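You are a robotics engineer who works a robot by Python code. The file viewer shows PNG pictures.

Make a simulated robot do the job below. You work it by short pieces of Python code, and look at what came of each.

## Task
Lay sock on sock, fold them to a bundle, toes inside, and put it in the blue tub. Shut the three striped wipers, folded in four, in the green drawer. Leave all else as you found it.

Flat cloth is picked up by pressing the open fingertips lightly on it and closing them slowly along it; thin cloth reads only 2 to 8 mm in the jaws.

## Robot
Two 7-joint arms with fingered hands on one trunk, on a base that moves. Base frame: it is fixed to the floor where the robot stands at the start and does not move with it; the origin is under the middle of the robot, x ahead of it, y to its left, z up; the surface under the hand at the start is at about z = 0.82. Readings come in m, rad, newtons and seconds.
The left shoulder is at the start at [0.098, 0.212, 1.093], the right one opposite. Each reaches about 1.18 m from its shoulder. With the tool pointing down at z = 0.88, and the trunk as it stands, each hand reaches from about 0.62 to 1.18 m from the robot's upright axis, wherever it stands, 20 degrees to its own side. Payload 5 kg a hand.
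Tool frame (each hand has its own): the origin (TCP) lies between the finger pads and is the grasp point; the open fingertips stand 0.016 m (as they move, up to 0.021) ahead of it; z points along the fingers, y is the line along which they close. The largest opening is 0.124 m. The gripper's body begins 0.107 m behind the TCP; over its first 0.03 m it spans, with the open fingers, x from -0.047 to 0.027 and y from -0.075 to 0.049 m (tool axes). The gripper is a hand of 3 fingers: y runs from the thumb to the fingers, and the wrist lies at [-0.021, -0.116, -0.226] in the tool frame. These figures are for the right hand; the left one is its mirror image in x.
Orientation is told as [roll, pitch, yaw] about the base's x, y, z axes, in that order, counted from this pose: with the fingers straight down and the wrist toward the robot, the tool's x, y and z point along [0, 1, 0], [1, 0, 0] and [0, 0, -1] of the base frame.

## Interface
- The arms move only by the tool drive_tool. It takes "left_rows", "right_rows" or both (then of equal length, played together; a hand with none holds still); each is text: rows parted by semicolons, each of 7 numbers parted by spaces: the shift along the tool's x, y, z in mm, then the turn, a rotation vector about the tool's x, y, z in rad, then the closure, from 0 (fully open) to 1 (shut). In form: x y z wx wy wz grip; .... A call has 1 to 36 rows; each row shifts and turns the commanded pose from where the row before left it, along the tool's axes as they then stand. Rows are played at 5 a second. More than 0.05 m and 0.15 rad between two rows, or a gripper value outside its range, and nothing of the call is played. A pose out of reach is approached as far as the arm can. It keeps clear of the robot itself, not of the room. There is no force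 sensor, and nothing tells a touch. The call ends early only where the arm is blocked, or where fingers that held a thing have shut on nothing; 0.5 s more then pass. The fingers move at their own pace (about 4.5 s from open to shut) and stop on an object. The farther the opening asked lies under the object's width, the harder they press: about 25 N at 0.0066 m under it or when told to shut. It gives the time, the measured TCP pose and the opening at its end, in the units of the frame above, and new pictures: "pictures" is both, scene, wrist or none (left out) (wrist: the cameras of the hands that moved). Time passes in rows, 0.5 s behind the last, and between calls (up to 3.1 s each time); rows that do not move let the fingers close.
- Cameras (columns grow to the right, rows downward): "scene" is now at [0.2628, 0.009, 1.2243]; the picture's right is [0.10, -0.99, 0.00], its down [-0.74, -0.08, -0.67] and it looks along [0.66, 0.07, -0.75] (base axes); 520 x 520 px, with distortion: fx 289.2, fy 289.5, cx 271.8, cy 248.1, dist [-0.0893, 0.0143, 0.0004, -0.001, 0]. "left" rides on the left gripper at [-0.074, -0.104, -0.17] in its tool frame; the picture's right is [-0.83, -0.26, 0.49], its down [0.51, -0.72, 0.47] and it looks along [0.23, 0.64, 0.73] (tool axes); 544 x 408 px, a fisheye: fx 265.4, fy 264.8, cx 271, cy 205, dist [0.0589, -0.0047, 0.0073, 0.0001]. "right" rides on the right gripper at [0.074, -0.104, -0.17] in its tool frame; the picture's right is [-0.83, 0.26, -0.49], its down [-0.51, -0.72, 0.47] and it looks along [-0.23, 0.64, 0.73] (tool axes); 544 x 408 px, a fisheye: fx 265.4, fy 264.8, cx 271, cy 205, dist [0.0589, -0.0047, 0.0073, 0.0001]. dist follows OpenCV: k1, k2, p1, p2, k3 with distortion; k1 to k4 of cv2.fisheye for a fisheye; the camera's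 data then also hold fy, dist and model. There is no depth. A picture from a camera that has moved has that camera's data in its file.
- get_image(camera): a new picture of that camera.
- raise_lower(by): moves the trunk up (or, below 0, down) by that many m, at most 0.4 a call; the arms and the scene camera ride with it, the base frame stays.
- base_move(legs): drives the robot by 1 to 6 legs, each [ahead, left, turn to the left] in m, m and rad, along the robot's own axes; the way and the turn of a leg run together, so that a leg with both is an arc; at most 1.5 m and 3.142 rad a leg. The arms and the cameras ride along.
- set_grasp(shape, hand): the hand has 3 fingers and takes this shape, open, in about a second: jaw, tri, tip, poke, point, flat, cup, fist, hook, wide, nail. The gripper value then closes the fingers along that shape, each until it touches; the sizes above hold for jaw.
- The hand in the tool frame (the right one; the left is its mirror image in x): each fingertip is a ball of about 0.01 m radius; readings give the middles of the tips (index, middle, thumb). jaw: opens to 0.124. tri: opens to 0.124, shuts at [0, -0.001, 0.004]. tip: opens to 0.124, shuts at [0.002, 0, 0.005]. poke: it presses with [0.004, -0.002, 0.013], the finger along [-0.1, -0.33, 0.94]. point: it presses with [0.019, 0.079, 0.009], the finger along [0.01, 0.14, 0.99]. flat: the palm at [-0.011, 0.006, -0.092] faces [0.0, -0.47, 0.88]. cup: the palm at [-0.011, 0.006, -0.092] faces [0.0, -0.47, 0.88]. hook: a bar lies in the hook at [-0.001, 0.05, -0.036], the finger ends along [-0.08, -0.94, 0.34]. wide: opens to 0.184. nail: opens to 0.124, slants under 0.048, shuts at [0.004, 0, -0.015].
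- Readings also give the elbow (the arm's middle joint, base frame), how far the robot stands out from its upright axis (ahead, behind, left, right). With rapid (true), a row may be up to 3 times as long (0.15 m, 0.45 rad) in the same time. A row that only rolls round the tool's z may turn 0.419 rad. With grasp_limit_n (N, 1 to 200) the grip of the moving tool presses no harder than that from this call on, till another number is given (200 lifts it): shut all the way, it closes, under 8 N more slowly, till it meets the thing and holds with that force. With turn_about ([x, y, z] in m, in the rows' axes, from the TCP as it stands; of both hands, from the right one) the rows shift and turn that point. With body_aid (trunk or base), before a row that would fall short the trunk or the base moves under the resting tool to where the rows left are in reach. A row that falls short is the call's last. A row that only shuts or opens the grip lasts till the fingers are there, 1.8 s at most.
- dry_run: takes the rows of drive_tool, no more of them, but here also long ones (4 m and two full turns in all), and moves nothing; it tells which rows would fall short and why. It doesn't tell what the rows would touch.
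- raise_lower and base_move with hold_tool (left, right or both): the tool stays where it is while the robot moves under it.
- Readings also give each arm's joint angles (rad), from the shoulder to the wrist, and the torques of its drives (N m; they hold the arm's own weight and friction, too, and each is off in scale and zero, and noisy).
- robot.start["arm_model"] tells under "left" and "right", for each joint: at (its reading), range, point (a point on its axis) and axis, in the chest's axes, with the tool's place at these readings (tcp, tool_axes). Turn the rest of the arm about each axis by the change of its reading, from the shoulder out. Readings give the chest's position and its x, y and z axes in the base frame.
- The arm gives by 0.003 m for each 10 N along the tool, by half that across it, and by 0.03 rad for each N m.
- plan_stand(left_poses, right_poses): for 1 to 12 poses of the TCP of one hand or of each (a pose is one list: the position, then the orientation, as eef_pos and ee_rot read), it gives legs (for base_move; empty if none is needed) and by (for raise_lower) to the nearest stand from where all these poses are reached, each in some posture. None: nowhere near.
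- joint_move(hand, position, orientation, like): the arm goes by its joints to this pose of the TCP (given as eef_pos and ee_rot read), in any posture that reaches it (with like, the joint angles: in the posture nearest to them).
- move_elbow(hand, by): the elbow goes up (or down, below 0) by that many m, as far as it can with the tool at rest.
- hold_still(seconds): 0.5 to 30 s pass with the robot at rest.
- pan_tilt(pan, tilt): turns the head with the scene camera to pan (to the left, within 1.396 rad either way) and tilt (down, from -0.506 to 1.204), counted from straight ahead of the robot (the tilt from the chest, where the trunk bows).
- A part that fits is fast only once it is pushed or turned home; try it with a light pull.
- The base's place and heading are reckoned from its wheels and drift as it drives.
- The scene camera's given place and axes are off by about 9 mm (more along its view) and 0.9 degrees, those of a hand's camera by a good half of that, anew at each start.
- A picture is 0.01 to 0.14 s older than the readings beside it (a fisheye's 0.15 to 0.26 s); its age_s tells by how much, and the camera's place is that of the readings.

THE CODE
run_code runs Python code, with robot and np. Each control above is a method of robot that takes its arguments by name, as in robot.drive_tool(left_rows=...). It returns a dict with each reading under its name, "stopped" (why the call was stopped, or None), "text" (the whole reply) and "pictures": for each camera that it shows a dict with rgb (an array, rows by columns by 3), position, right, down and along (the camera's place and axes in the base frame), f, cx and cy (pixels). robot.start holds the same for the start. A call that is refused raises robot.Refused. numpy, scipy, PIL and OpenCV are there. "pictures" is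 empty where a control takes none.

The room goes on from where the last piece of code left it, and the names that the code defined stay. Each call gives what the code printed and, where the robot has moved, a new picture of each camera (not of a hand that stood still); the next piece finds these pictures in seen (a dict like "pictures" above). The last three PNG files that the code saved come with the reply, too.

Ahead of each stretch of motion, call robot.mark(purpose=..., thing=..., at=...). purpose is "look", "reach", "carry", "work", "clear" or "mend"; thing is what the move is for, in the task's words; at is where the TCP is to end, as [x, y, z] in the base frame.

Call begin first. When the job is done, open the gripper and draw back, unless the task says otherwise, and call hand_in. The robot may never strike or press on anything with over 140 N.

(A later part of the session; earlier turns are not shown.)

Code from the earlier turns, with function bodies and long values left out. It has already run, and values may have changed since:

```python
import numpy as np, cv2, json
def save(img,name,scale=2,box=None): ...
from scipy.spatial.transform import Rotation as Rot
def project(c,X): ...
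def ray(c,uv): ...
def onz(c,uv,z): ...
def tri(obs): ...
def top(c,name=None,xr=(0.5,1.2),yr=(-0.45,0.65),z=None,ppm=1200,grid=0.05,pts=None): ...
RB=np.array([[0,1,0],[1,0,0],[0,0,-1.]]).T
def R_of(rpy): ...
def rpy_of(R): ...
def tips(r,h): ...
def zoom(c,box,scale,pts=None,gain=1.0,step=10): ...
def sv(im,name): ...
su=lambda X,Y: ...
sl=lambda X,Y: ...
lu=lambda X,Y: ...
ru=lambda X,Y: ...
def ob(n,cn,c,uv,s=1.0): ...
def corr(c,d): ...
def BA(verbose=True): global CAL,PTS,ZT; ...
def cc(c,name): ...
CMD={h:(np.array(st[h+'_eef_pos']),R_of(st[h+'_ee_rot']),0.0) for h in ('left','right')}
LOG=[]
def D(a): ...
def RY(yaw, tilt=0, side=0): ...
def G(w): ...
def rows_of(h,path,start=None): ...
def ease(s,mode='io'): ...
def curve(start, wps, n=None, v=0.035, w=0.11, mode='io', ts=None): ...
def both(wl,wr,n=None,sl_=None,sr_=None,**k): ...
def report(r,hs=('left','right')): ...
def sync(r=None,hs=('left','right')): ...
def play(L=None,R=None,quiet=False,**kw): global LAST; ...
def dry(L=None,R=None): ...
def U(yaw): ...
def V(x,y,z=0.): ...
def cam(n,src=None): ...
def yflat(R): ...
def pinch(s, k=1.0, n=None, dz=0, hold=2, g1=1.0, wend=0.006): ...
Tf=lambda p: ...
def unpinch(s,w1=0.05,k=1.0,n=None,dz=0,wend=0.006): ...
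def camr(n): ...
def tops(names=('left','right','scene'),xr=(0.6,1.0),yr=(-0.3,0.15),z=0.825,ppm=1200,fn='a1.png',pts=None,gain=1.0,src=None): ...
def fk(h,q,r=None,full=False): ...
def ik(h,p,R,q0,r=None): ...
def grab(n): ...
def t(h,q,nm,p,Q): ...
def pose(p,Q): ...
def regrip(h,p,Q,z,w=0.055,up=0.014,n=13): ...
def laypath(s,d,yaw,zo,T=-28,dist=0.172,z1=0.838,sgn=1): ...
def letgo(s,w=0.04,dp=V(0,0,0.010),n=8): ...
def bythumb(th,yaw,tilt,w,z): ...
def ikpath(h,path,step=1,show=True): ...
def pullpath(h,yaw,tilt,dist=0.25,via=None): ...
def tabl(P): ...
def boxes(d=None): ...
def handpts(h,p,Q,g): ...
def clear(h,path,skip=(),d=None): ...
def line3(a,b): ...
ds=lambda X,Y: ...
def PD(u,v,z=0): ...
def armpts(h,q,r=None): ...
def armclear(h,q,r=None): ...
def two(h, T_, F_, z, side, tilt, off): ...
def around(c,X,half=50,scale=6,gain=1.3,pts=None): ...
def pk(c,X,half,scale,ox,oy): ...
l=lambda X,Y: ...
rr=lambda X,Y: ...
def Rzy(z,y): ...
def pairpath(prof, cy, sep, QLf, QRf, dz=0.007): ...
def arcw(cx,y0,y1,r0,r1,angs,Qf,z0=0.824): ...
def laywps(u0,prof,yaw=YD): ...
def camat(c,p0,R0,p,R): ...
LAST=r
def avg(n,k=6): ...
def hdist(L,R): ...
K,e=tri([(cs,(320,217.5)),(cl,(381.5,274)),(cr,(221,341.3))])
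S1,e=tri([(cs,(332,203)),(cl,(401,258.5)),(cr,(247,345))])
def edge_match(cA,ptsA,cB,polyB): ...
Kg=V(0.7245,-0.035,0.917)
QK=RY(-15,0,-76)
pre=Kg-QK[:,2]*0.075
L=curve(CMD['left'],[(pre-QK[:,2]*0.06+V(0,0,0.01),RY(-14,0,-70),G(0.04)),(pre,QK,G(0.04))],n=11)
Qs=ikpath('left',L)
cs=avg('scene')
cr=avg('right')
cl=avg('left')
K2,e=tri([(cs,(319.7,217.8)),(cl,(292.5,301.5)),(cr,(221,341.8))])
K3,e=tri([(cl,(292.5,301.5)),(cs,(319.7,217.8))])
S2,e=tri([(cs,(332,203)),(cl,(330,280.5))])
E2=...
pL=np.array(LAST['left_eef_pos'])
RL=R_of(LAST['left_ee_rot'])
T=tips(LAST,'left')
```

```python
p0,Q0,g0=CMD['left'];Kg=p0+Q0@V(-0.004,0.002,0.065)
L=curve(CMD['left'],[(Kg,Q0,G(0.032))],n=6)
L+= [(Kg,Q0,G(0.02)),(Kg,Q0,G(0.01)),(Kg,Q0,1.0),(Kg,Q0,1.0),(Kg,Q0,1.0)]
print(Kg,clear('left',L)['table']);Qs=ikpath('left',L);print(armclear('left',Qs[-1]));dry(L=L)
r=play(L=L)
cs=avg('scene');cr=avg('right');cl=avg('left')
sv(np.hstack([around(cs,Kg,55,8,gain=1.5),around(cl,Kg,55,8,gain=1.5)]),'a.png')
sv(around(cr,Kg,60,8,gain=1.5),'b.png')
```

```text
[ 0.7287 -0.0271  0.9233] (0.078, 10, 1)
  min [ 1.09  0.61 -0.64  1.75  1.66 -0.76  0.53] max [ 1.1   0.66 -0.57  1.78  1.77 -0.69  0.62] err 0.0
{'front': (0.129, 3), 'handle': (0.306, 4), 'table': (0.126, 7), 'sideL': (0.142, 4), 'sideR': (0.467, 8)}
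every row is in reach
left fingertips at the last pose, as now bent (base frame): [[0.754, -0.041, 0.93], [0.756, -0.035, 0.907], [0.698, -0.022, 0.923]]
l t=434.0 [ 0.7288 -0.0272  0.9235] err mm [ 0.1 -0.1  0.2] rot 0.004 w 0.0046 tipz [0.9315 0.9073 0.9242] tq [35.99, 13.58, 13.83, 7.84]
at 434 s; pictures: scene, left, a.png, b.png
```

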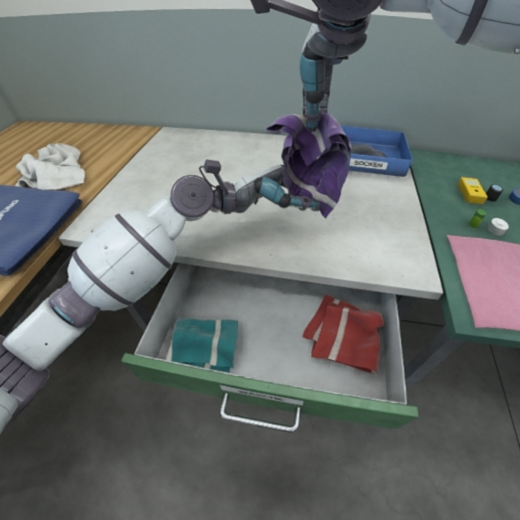

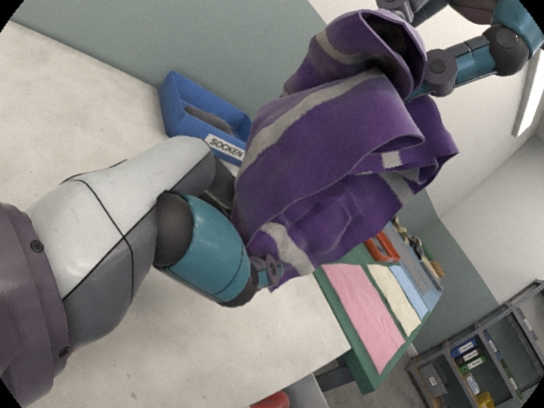

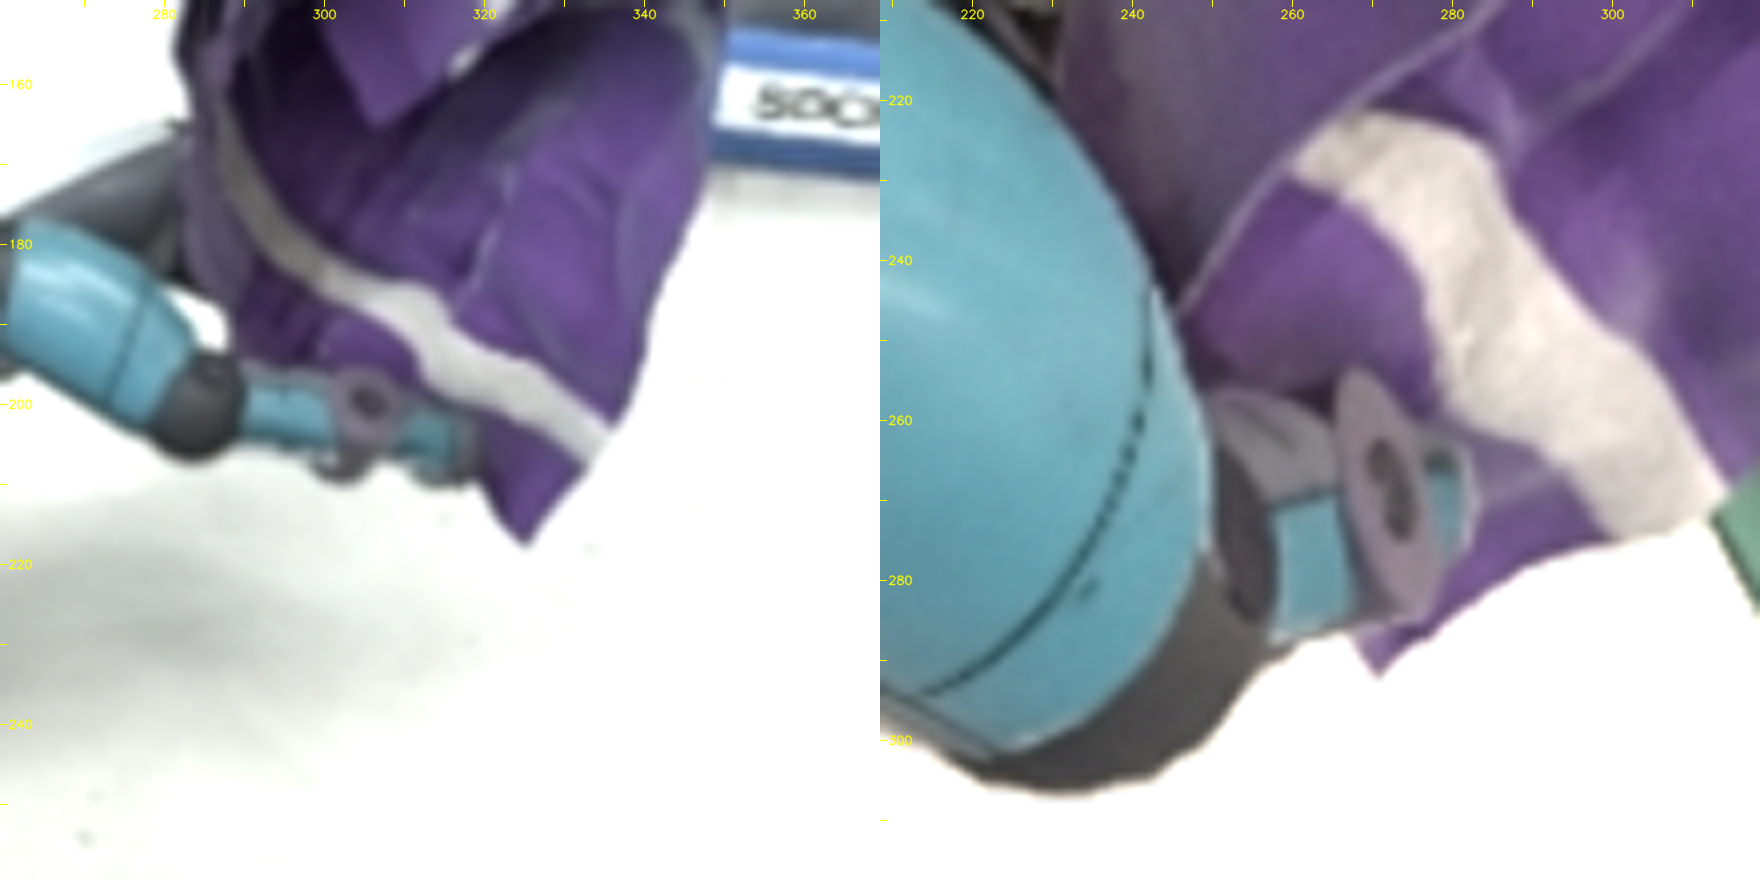

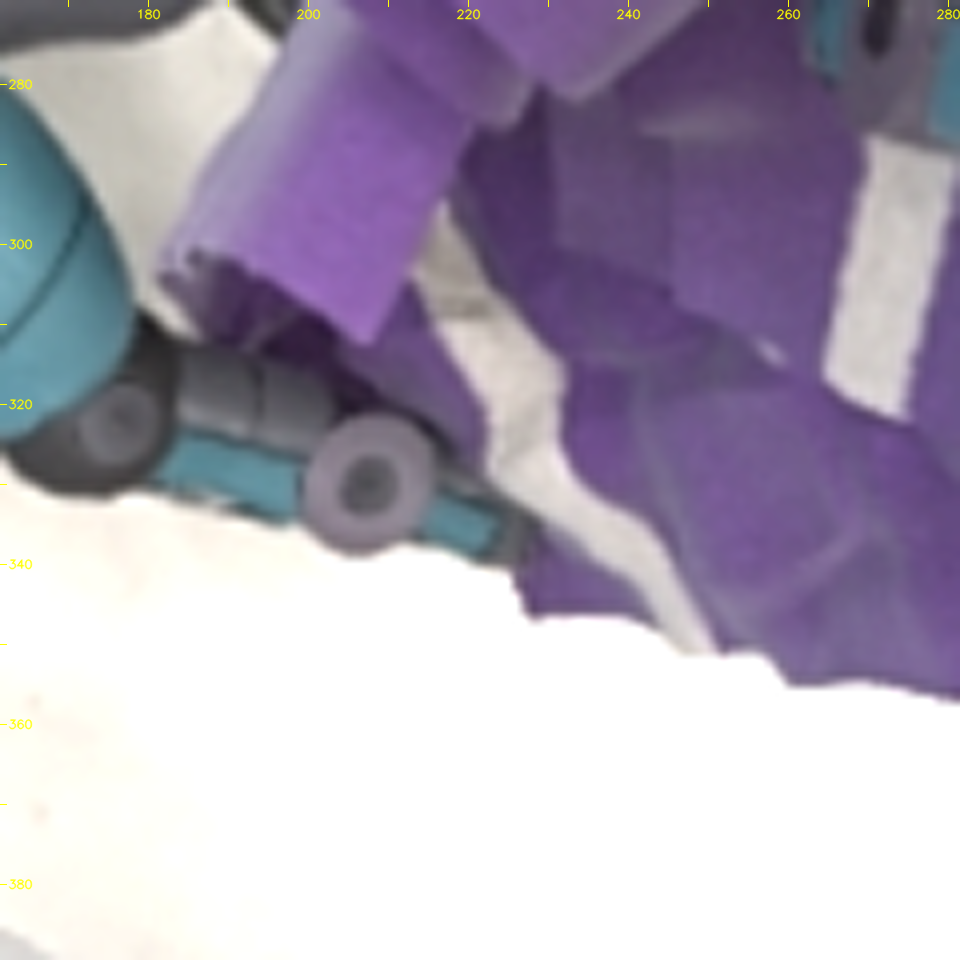

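```python
def ang(rot):
    R=R_of(rot)@RB.T
    z,y,x=Rot.from_matrix(R).as_euler('ZYX',degrees=True)
    return np.round([z,-y,x],0)
for i,r in enumerate(LOG):
    if 'left_eef_pos' in r and r['time']>150:
        print(i,r['time'],np.round(r['left_eef_pos'],3),ang(r['left_ee_rot']),r['left_gripper_width'],'|',np.round(r['right_eef_pos'],3),ang(r['right_ee_rot']),r['right_gripper_width'])
```

```text
-0.] 0.0502
48 159.8 [0.821 0.234 0.829] [-93.   1.   0.] 0.0264 | [ 0.76 -0.14  1.  ] [15. 12. -0.] 0.0502
49 163.1 [0.82  0.235 0.83 ] [-93.   1.   0.] 0.0101 | [ 0.76 -0.14  1.  ] [15. 12. -0.] 0.0502
50 166.0 [0.68  0.263 0.991] [-94.   0.   0.] 0.0078 | [ 0.76 -0.14  1.  ] [15. 12. -0.] 0.0502
51 171.0 [0.516 0.02  0.785] [-94. -18.   0.] 0.0075 | [ 0.761 -0.141  0.999] [15. 12. -0.] 0.0502
52 173.5 [ 0.506 -0.132  0.722] [-94.   1.   0.] 0.007 | [ 0.76  -0.142  0.999] [15. 12. -0.] 0.0502
53 175.1 [ 0.529 -0.128  0.722] [-108.    1.    0.] 0.007 | [ 0.76  -0.139  1.   ] [15. 12. -0.] 0.0502
54 176.4 [ 0.53  -0.129  0.721] [-108.    1.    0.] 0.007 | [ 0.761 -0.14   0.999] [15. 12. -0.] 0.0502
55 179.9 [ 0.505 -0.058  0.8  ] [-112.    1.    0.] 0.0441 | [ 0.761 -0.14   0.999] [15. 12. -0.] 0.0502
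56 181.6 [ 0.47  -0.035  0.707] [-120.    0.   -0.] 0.0461 | [ 0.761 -0.14   0.999] [15. 12. -0.] 0.0502
57 182.3 [ 0.47  -0.035  0.704] [-120.    1.    0.] 0.0467 | [ 0.76 -0.14  1.  ] [15. 12. -0.] 0.0502
58 184.3 [ 0.478 -0.028  0.704] [-110.    2.    0.] 0.0229 | [ 0.76 -0.14  1.  ] [15. 12. -0.] 0.0502
59 185.9 [0.499 0.004 0.785] [-100.    1.    0.] 0.0357 | [ 0.761 -0.14   0.999] [15. 12. -0.] 0.0502
60 188.0 [ 0.479 -0.018  0.706] [-128.    2.   -9.] 0.0499 | [ 0.76 -0.14  1.  ] [15. 12. -0.] 0.0502
61 190.0 [ 0.485 -0.005  0.705] [-140.    4.   -7.] 0.02 | [ 0.76 -0.14  1.  ] [15. 12. -0.] 0.0502
62 191.9 [0.5   0.052 0.821] [-100.    1.    0.] 0.0394 | [ 0.76 -0.14  1.  ] [15. 12. -0.] 0.0502
63 195.6 [0.741 0.33  0.97 ] [-45.  10.   0.] 0.0592 | [1.064 0.052 0.876] [-15.   1.   0.] 0.0316
64 197.7 [0.74  0.33  0.971] [-45.  10.   0.] 0.0592 | [1.074 0.06  0.838] [-15.   1.   0.] 0.0322
65 201.8 [0.74  0.33  0.971] [-45.  10.   0.] 0.0592 | [1.074 0.06  0.837] [-15.   2.   0.] 0.002
66 204.7 [0.741 0.331 0.97 ] [-45.  10.   0.] 0.0592 | [0.96  0.    0.932] [-5. 10.  0.] 0.0
67 208.9 [0.741 0.331 0.97 ] [-45.  10.   0.] 0.0592 | [ 0.799 -0.03   1.256] [10. 22.  0.] 0.0
68 215.3 [0.703 0.147 1.03 ] [ 18.  16. -47.] 0.0542 | [ 0.829 -0.03   1.256] [-33.  20.   0.] 0.0
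69 217.0 [0.683 0.052 1.06 ] [ 47.   0. -66.] 0.0519 | [ 0.829 -0.03   1.256] [-33.  20.   0.] 0.0
70 219.3 [ 0.764 -0.047  1.036] [ 59.  -0. -67.] 0.0409 | [ 0.829 -0.03   1.256] [-33.  20.   0.] 0.0
71 224.6 [ 0.764 -0.047  1.036] [ 59.  -0. -67.] 0.0 | [ 0.829 -0.03   1.256] [-33.  20.   0.] 0.0
72 229.2 [0.745 0.227 1.17 ] [ -4.   8. -18.] 0.0 | [ 0.726 -0.02   1.178] [-4. -0.  8.] 0.0
73 239.9 [0.953 0.212 0.901] [ -4.   8. -18.] 0.0 | [ 0.934 -0.032  0.908] [-4. -0.  8.] 0.0
74 243.3 [0.747 0.21  0.856] [ -1.  28. -12.] 0.0 | [ 0.773 -0.036  0.863] [ -0. -18.   8.] 0.0
75 247.8 [0.753 0.208 0.848] [ -0.  28. -12.] 0.0 | [ 0.817 -0.03   0.854] [  0. -30.   8.] 0.0
76 251.5 [0.691 0.215 0.875] [ 0.  6. -6.] 0.0525 | [ 0.75  -0.043  0.896] [ 0. -8.  5.] 0.0516
77 255.0 [0.802 0.102 0.852] [-85.   0.   0.] 0.0528 | [ 0.523 -0.073  0.725] [-18.   1.   0.] 0.0455
78 256.0 [0.802 0.102 0.831] [-85.   0.   0.] 0.0534 | [ 0.522 -0.074  0.714] [-18.   1.   0.] 0.0458
79 259.7 [0.802 0.102 0.829] [-85.   1.   0.] 0.0104 | [ 0.52  -0.138  0.801] [-18.   2.   0.] 0.0447
80 260.7 [0.802 0.102 0.843] [-85.   0.   0.] 0.0087 | [ 0.523 -0.139  0.828] [-15.   1.  -0.] 0.0447
81 263.5 [0.775 0.116 1.001] [-88.   0.  -0.] 0.0084 | [ 0.681 -0.211  0.929] [28. -0.  0.] 0.0447
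82 267.5 [0.54  0.195 0.853] [-94. -10.   0.] 0.0084 | [ 0.68 -0.21  0.93] [28.  0.  0.] 0.0447
83 270.2 [ 0.523 -0.034  0.724] [-94.  -8.   0.] 0.0081 | [ 0.68  -0.211  0.929] [28. -0.  0.] 0.0447
84 272.2 [ 0.523 -0.033  0.736] [-94.  -8.   0.] 0.0377 | [ 0.68  -0.211  0.929] [28. -0.  0.] 0.0447
85 275.4 [0.536 0.069 0.73 ] [-21.   2.  -0.] 0.0534 | [ 0.68  -0.211  0.929] [28. -0.  0.] 0.0447
86 279.5 [0.488 0.063 0.726] [-131.    5.    7.] 0.0458 | [ 0.68  -0.211  0.929] [28.  0.  0.] 0.0447
87 280.6 [0.487 0.069 0.706] [-132.    4.    7.] 0.0461 | [ 0.679 -0.211  0.93 ] [28. -0.  0.] 0.0447
88 283.3 [0.467 0.065 0.704] [-94.   7.   7.] 0.0101 | [ 0.68  -0.211  0.929] [28. -0.  0.] 0.0447
89 286.6 [0.48  0.067 0.707] [-122.    5.    7.] 0.0391 | [ 0.68  -0.211  0.929] [28. -0.  0.] 0.0447
90 288.8 [0.465 0.068 0.707] [-89.   8.   7.] 0.0258 | [ 0.68  -0.211  0.929] [28. -0.  0.] 0.0447
91 294.4 [0.981 0.488 0.921] [ 7. 10. -0.] 0.047 | [ 0.68  -0.211  0.929] [28. -0.  0.] 0.0447
92 296.2 [1.088 0.488 0.921] [ 7. 10. -0.] 0.047 | [ 0.786 -0.211  0.929] [28. -0.  0.] 0.0447
93 298.4 [1.17  0.456 0.831] [ 9.  1. -0.] 0.0368 | [ 0.786 -0.211  0.93 ] [28. -0.  0.] 0.0447
94 302.3 [1.164 0.456 0.829] [ 9.  1. -0.] 0.0058 | [ 0.786 -0.211  0.93 ] [28. -0.  0.] 0.0447
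95 307.6 [0.971 0.13  1.254] [ 0. 28.  0.] 0.0 | [ 0.787 -0.211  0.929] [28. -0.  0.] 0.0447
96 313.2 [0.865 0.13  1.254] [ 0. 28.  0.] 0.0 | [ 0.682 -0.211  0.929] [28. -0.  0.] 0.0447
97 325.5 [0.865 0.13  1.254] [ 0. 28.  0.] 0.0 | [ 0.853 -0.012  1.057] [ 6. -0. 60.] 0.0345
98 330.0 [0.865 0.13  1.255] [ 0. 28.  0.] 0.0 | [0.844 0.051 1.028] [ 6. -0. 60.] 0.0052
99 334.3 [0.733 0.247 1.152] [-4.  8. -8.] 0.0 | [0.715 0.002 1.159] [-4.  0.  8.] 0.0043
100 340.1 [0.921 0.241 0.931] [-4.  0. -8.] 0.0 | [ 0.901 -0.018  0.938] [-4. -0.  8.] 0.0043
101 343.9 [0.738 0.24  0.848] [-2. 26. -8.] 0.0 | [ 0.725 -0.019  0.855] [-2. 21.  8.] 0.0043
102 350.5 [0.692 0.241 0.848] [-2.  3. -3.] 0.0426 | [ 0.679 -0.022  0.857] [-2.  1.  3.] 0.0441
103 354.2 [ 0.772 -0.006  0.876] [-91.   1.  -0.] 0.0362 | [ 0.69  -0.241  0.93 ] [32. -0.  0.] 0.0447
104 355.7 [ 0.763 -0.012  0.832] [-90.   1.   0.] 0.0397 | [ 0.688 -0.24   0.931] [32.  0.  0.] 0.0447
105 358.4 [ 0.763 -0.001  0.83 ] [-90.   1.   0.] 0.0104 | [ 0.689 -0.24   0.931] [32. -0.  0.] 0.0447
106 361.9 [0.763 0.182 0.844] [-90.  27.   0.] 0.007 | [ 0.69  -0.24   0.931] [32. -0.  0.] 0.0447
107 365.9 [0.76  0.215 0.881] [-90.   1.   0.] 0.0528 | [ 0.69 -0.24  0.93] [32. -0.  0.] 0.0447
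108 368.0 [0.765 0.187 0.833] [-90.   1.   0.] 0.0522 | [ 0.689 -0.241  0.931] [32.  0.  0.] 0.0447
109 371.9 [0.766 0.187 0.832] [-90.   1.   0.] 0.0093 | [ 0.689 -0.24   0.931] [32. -0.  0.] 0.0447
110 374.0 [0.717 0.191 0.912] [-64.  -2.  -0.] 0.0061 | [ 0.689 -0.24   0.931] [32. -0.  0.] 0.0447
111 379.6 [0.515 0.195 0.712] [-4.  1.  0.] 0.0046 | [ 0.689 -0.24   0.931] [32. -0.  0.] 0.0447
112 384.1 [0.515 0.195 0.706] [-4.  0.  0.] 0.0534 | [ 0.689 -0.24   0.931] [32. -0.  0.] 0.0447
113 386.2 [0.528 0.105 0.742] [-12.   1.   0.] 0.0412 | [ 0.689 -0.24   0.931] [32. -0.  0.] 0.0447
114 388.0 [0.499 0.088 0.703] [ 3.  1. -0.] 0.0313 | [ 0.689 -0.24   0.931] [32. -0.  0.] 0.0447
115 390.5 [0.49  0.088 0.703] [ 3.  1. -0.] 0.0046 | [ 0.689 -0.24   0.931] [32. -0.  0.] 0.0447
116 393.8 [0.503 0.094 0.703] [-80.   1.   2.] 0.0067 | [ 0.689 -0.24   0.931] [32. -0.  0.] 0.0447
117 395.8 [0.463 0.084 0.704] [-80.   1.   2.] 0.0055 | [ 0.689 -0.24   0.931] [32. -0.  0.] 0.0447
118 398.3 [0.512 0.011 0.748] [-84.   1.   0.] 0.0493 | [ 0.689 -0.24   0.931] [32. -0.  0.] 0.0447
119 401.0 [0.553 0.016 0.705] [-91.   1.  -0.] 0.0513 | [ 0.689 -0.24   0.931] [32. -0.  0.] 0.0447
120 404.9 [0.522 0.081 0.735] [ 8.  1. -0.] 0.0339 | [ 0.689 -0.24   0.931] [32. -0.  0.] 0.0447
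121 406.6 [0.519 0.089 0.705] [22.  2.  5.] 0.0331 | [ 0.689 -0.24   0.931] [32. -0.  0.] 0.0447
122 409.3 [0.518 0.088 0.703] [22.  5.  5.] 0.0032 | [ 0.689 -0.24   0.931] [32. -0.  0.] 0.0447
123 410.9 [0.518 0.089 0.735] [18.  2.  3.] 0.0 | [ 0.689 -0.24   0.931] [32. -0.  0.] 0.0447
124 415.8 [0.714 0.24  1.041] [ -8.  -0. -48.] 0.0351 | [0.531 0.019 0.712] [-18.   1.   0.] 0.0542
125 419.9 [0.714 0.24  1.04 ] [ -8.  -0. -48.] 0.0351 | [0.532 0.02  0.711] [-18.   1.   0.] 0.0084
126 424.9 [0.714 0.24  1.04 ] [ -8.  -0. -48.] 0.0351 | [ 0.76  -0.001  1.092] [-0. -0.  1.] 0.0078
127 429.3 [0.743 0.035 0.935] [-15.  -0. -76.] 0.0386 | [ 0.76  -0.001  1.091] [-0. -0.  1.] 0.0078
128 434.0 [ 0.729 -0.027  0.924] [-15.  -0. -76.] 0.0046 | [ 0.76  -0.001  1.091] [-0. -0.  1.] 0.0078
at 434 s; pictures: none, as the robot has not moved
```

```python
L1,R1=both([(V(0.755,0.075,0.985),RY(-10,3,-58),1.0),(V(0.82,0.118,1.11),RY(-4,12,-25),1.0)],
           [(V(0.775,-0.015,1.075),RY(0,0,5),1.0),(V(0.81,-0.015,1.025),RY(2,0,18),1.0)],n=14,ts=[1.0,1.0])
print('sep',[round(float(np.linalg.norm(a[0]-b[0])),3) for a,b in zip(L1,R1)],hdist(L1,R1))
sL,sR=L1[-1],R1[-1]
R2=[(sR[0],sR[1],g) for g in (G(0.012),G(0.022),G(0.032),G(0.04),G(0.045))]
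L2=[sL]*5
L3,R3=both([(V(0.84,0.125,1.17),RY(-2,20,-12),1.0),(V(0.86,0.13,1.255),RY(0,28,0),1.0)],
           [(V(0.815,-0.075,1.055),RY(4,0,32),G(0.045)),(V(0.825,-0.12,1.075),RY(6,0,52),G(0.036))],n=17,ts=[1.0,1.0],sl_=L2[-1],sr_=R2[-1])
L=L1+L2+L3;R=R1+R2+R3
print(len(L),hdist(L,R),clear('left',L)['table'],clear('right',R)['table'])
Qs=ikpath('left',L);print(min(armclear('left',q)['front'][0] for q in Qs));Qs=ikpath('right',R);dry(L,R)
```

```text
sep [0.167, 0.162, 0.155, 0.148, 0.141, 0.135, 0.129, 0.123, 0.119, 0.119, 0.126, 0.136, 0.148, 0.158] (0.077, 8)
36 (0.077, 8) (0.08, 0, 1) (0.186, 13, 1)
  min [ 1.11  0.64 -0.92  1.8   0.64 -1.51  0.63] max [ 1.99  0.83 -0.63  1.92  1.65 -0.69  0.94] err 0.0
0.142
  min [ 2.04  0.56 -1.72  1.72 -1.96  0.61 -2.33] max [ 2.46  0.98 -1.45  1.87 -1.32  1.35 -1.78] err 0.0
every row is in reach
left fingertips at the last pose, as now bent (base frame): [[0.87, 0.122, 1.256], [0.865, 0.147, 1.256], [0.854, 0.13, 1.251]]
right fingertips at the last pose, as now bent (base frame): [[0.836, -0.112, 1.08], [0.839, -0.127, 1.063], [0.818, -0.12, 1.076]]
at 434 s; pictures: scene
```

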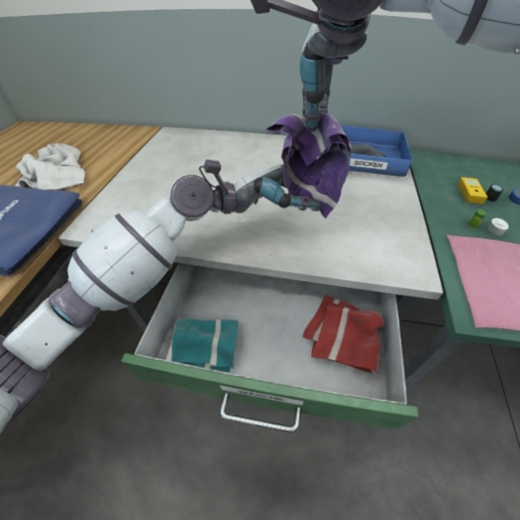

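```python
robot.mark(purpose='mend',thing='purple striped wiper',at=[0.86,0.13,1.255])
r=play(L1,R1)
cs=grab('scene')
sv(zoom(cs,(170,40,380,250),5,gain=1.3),'a.png')
```

```text
l t=437.5 [0.8193 0.1175 1.108 ] err mm [-0.7 -0.5 -2. ] rot 0.006 w 0.0026 tipz [1.1094 1.1007 1.1056] tq [45.54, 13.01, 18.6, 2.09]
r t=437.5 [ 0.8107 -0.0143  1.0279] err mm [0.7 0.7 2.9] rot 0.011 w 0.007 tipz [1.0261 1.0201 1.0265] tq [35.36, 0.54, 15.15, 0.79]
at 438 s; pictures: scene, right, left, a.png
```

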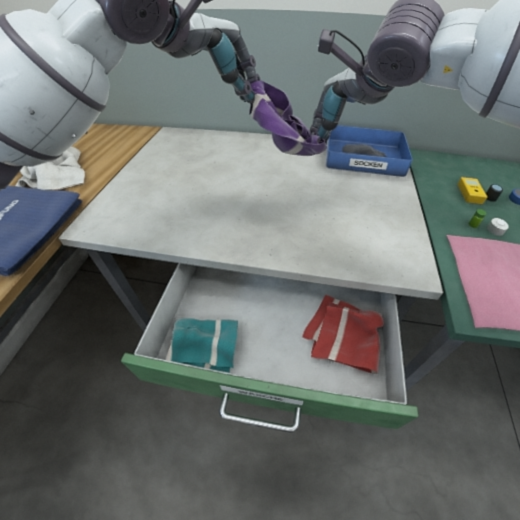

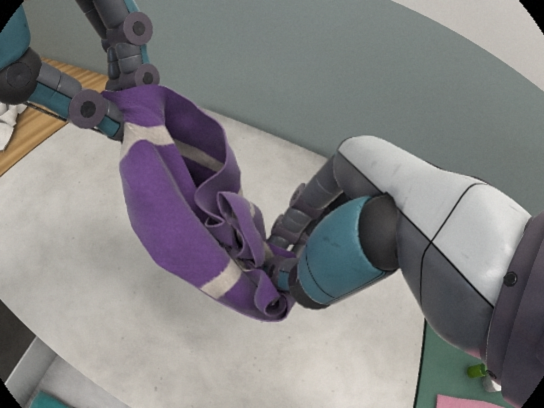

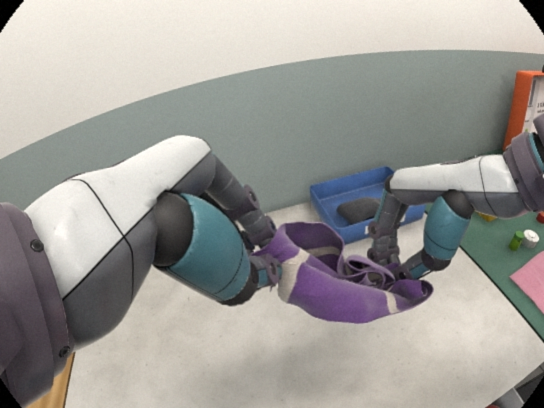

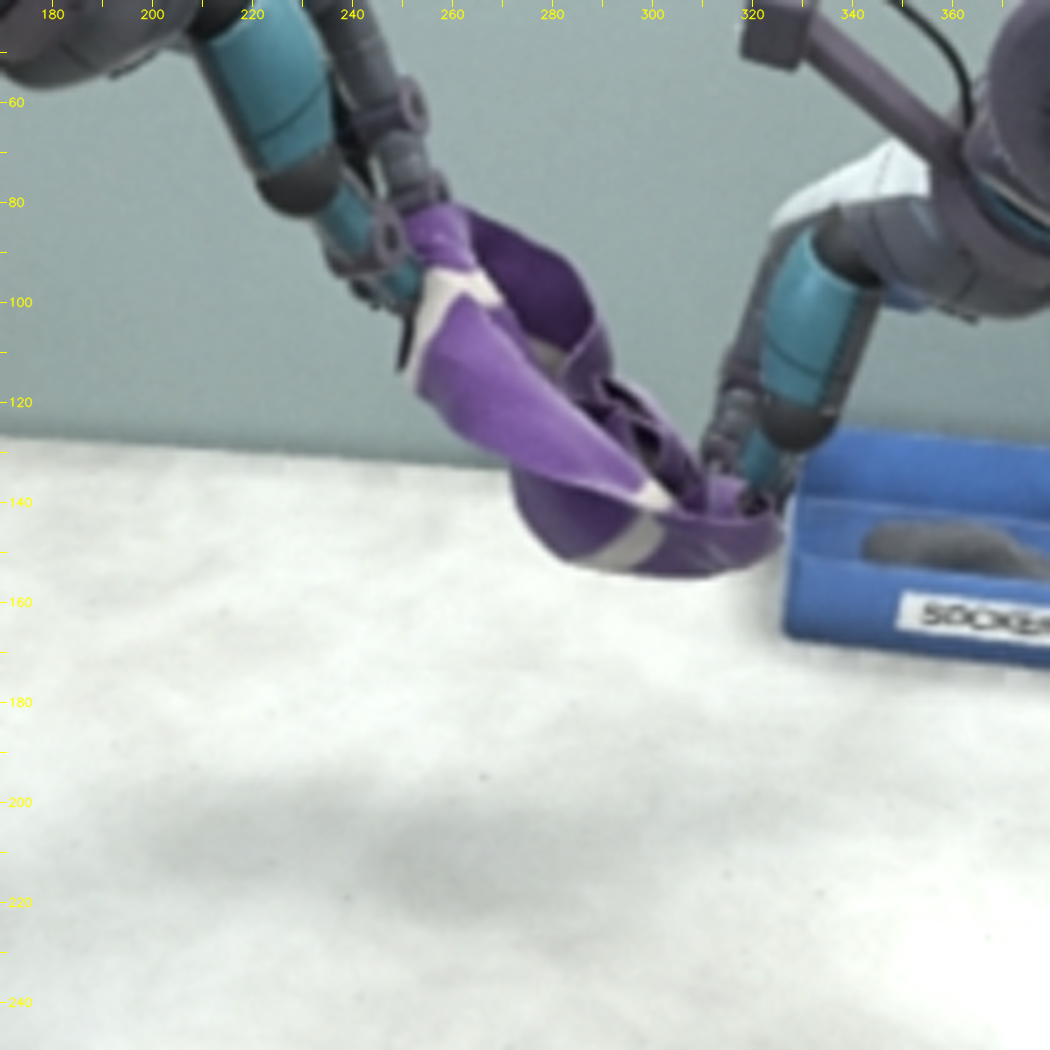

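```python
r=play(L2+L3,R2+R3)
cs=grab('scene');cr=grab('right');cl=grab('left')
sv(zoom(cs,(150,0,360,250),4,gain=1.3),'a.png')
sv(np.vstack([cv2.resize(cr['rgb'],None,fx=2,fy=2,interpolation=cv2.INTER_CUBIC),cv2.resize(cl['rgb'],None,fx=2,fy=2,interpolation=cv2.INTER_CUBIC)]),'b.png')
```

```text
l t=444.4 [0.8599 0.1306 1.2546] err mm [-0.1  0.6 -0.4] rot 0.006 w 0.0017 tipz [1.2553 1.2546 1.25  ] tq [46.09, 1.1, 15.28, 1.45]
r t=444.4 [ 0.8256 -0.1219  1.0758] err mm [ 0.6 -1.9  0.8] rot 0.006 w 0.0365 tipz [1.0796 1.0618 1.0732] tq [35.02, 1.0, 18.69, 5.1]
at 445 s; pictures: scene, right, left, a.png, b.png
```

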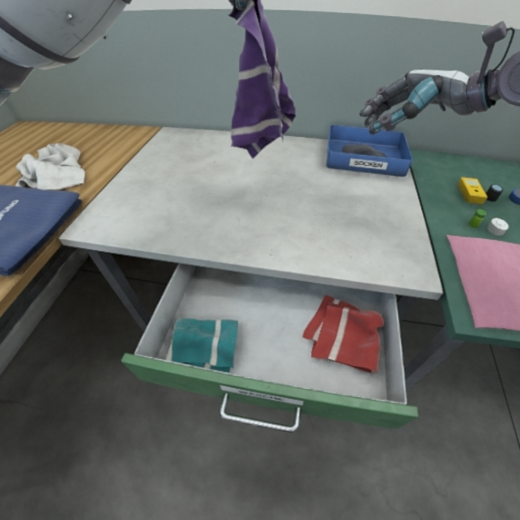

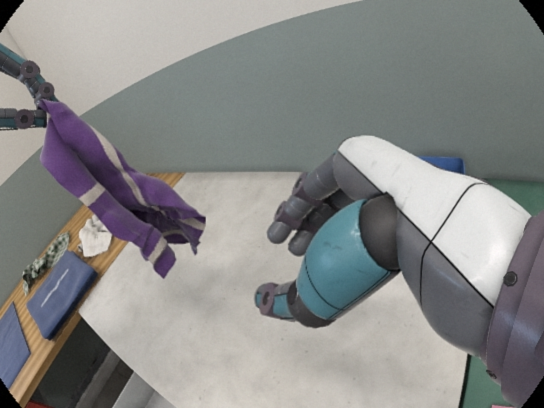

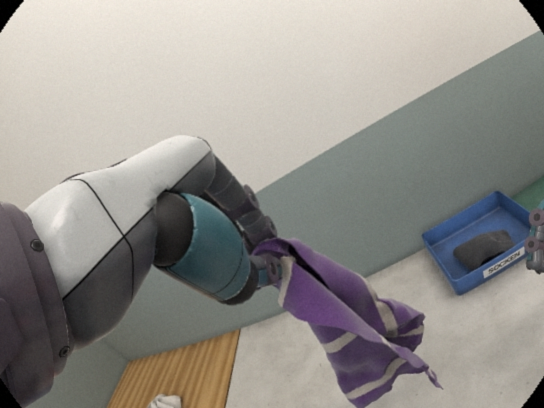

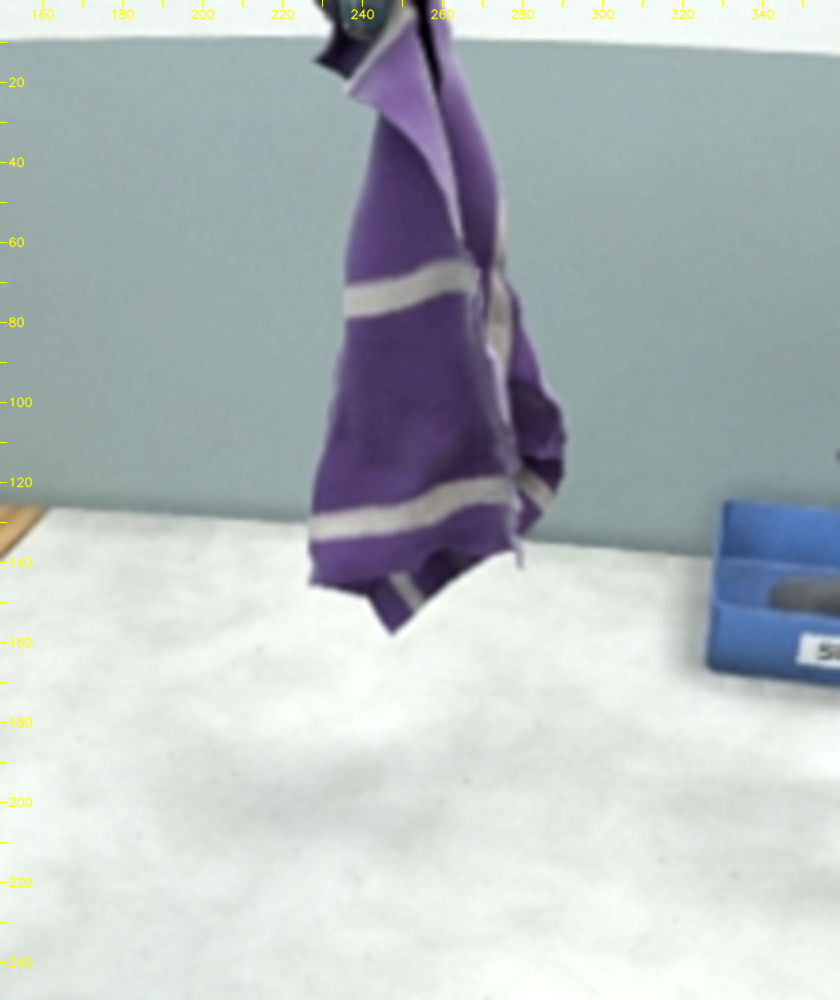

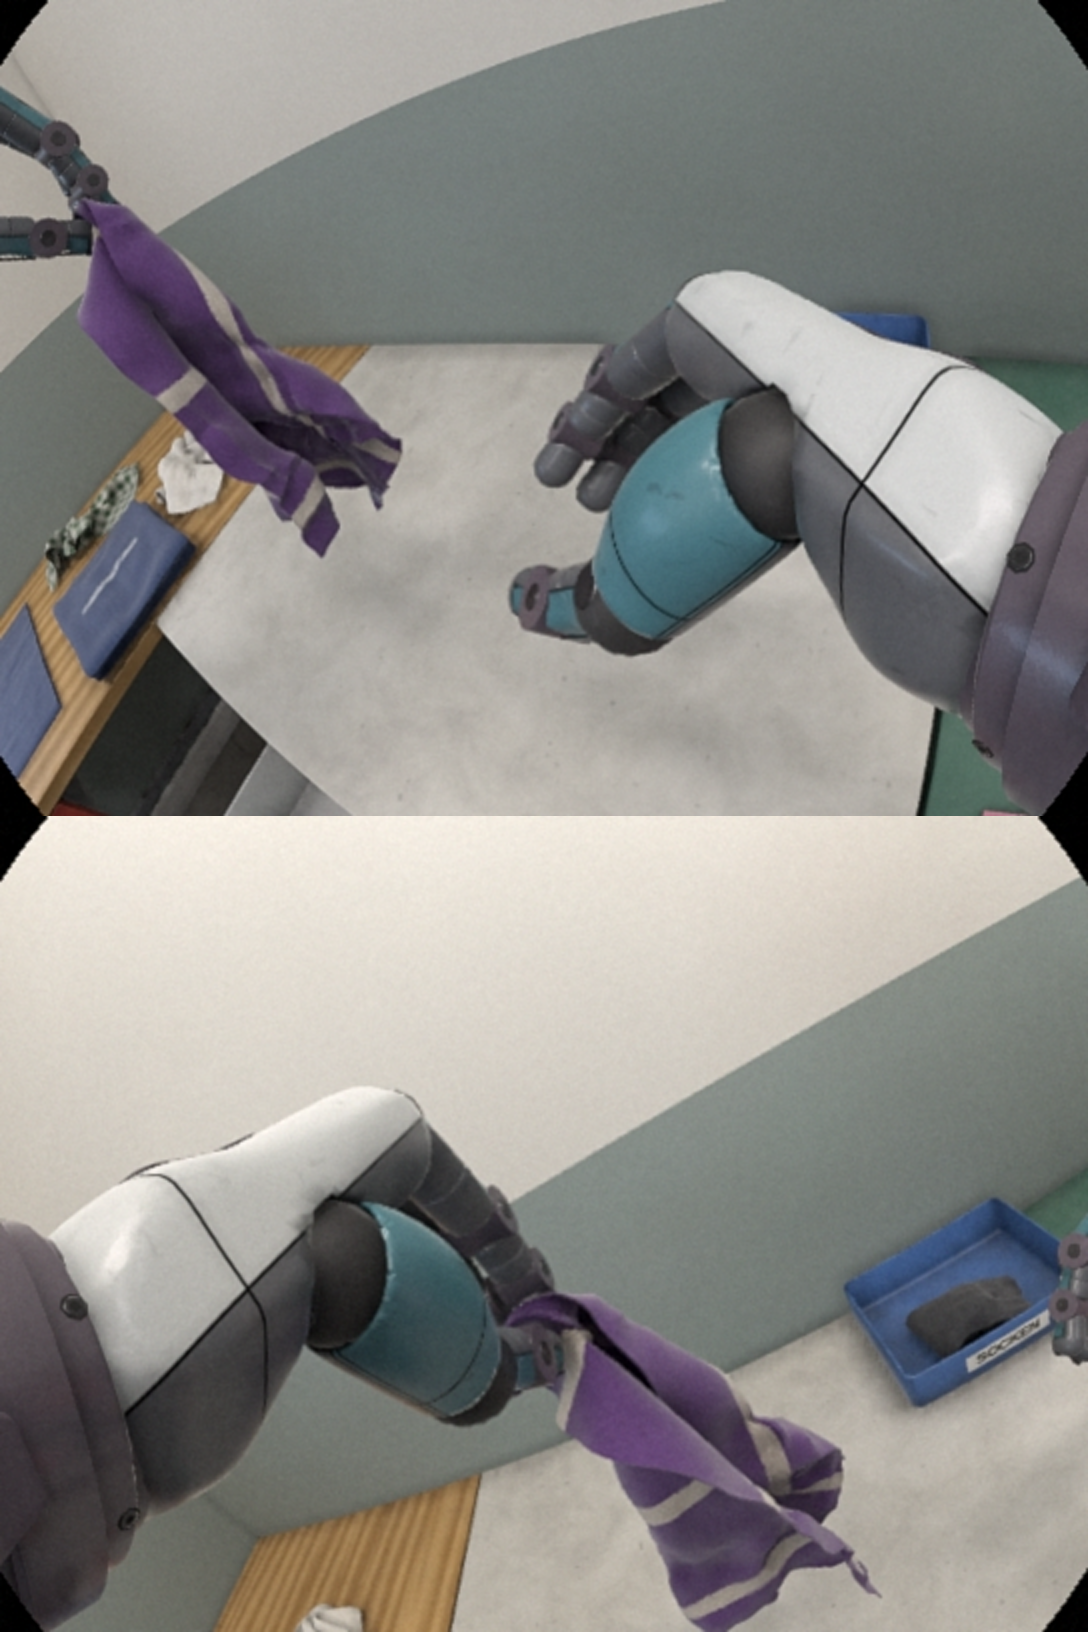

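```python
ims=[]
T=[]
for i in range(3):
    cs=grab('scene');cr=grab('right');cl=grab('left');T.append((cs,cr,cl))
    ims.append(np.hstack([zoom(cs,(215,60,315,170),5,gain=1.6),zoom(cr,(120,180,220,290),5,gain=1.6),zoom(cl,(345,295,445,405),5,gain=1.6)]))
sv(np.vstack(ims),'a.png')
```

```text
at 449 s; pictures: a.png
```

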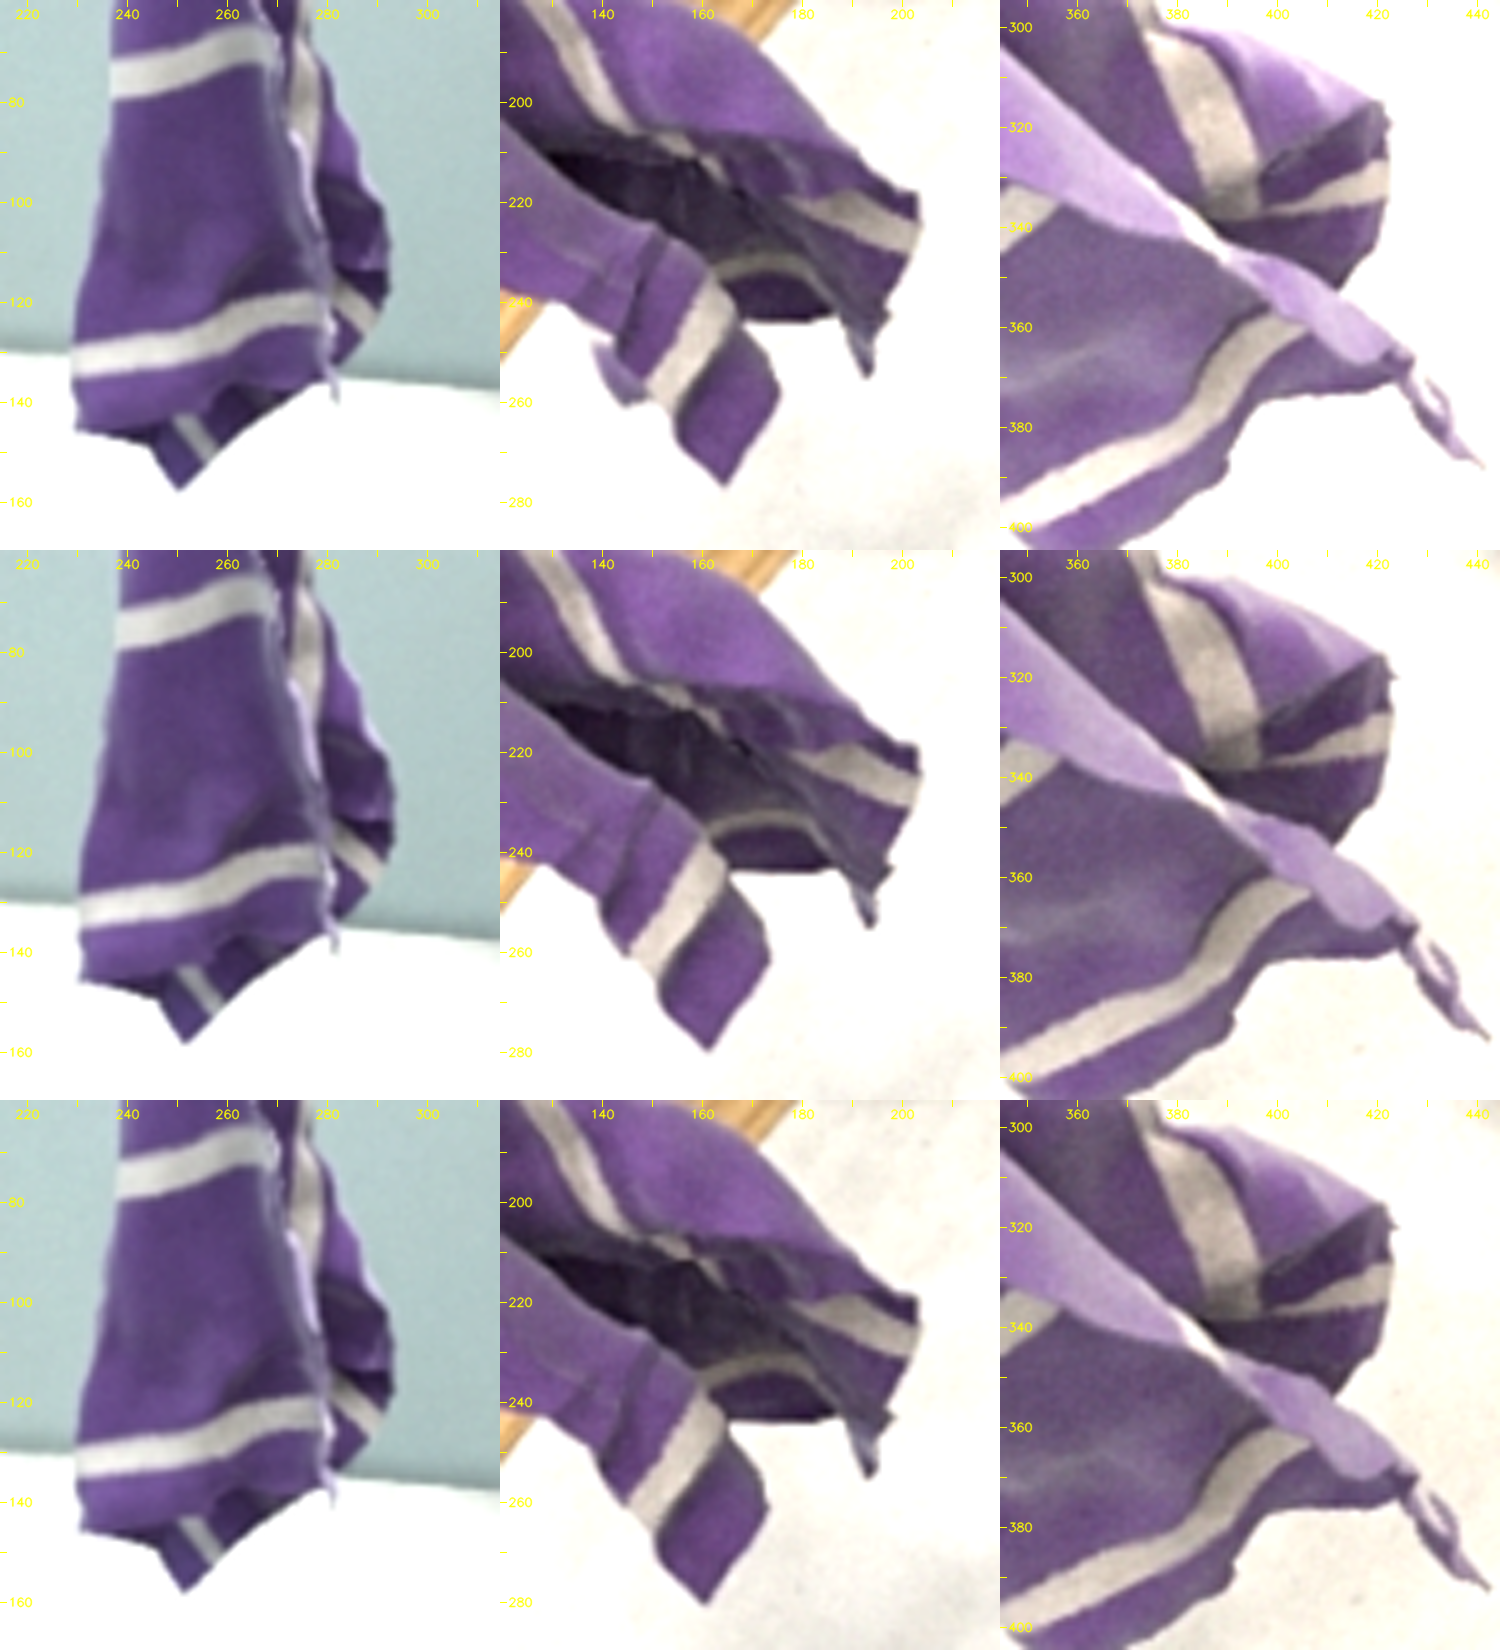

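```python
cs=avg('scene');cr=avg('right');cl=avg('left')
sv(np.hstack([zoom(cs,(265,75,305,145),14,gain=2.0),zoom(cr,(135,180,215,250),14,gain=2.2)]),'a.png')
sv(zoom(cl,(365,285,445,400),10,gain=1.7),'b.png')
print('A',tri([(cs,(281,141)),(cr,(160.5,280.5)),(cl,(442,392.5))]))
print('P1',tri([(cs,(293,113)),(cr,(203,219)),(cl,(422,318))]))
print('stripe end',tri([(cs,(290,122)),(cr,(203,227)),(cl,(422,330))]))
print('D',tri([(cs,(251.5,158)),(cr,(193,255))]))
print('C?',tri([(cs,(281,113)),(cr,(170,218)),(cl,(396,331))]))
```

```text
A (array([0.7983, 0.0531, 1.0275]), [0.0015, 0.0001, 0.0016])
P1 (array([0.8939, 0.0336, 1.0427]), [0.0039, 0.0035, 0.0006])
stripe end (array([0.8889, 0.0402, 1.0263]), [0.0016, 0.001, 0.0014])
D (array([0.8917, 0.1345, 0.9299]), [0.0017, 0.0017])
C? (array([0.878 , 0.0669, 1.0572]), [0.0076, 0.0043, 0.0065])
at 449 s; pictures: a.png, b.png
```

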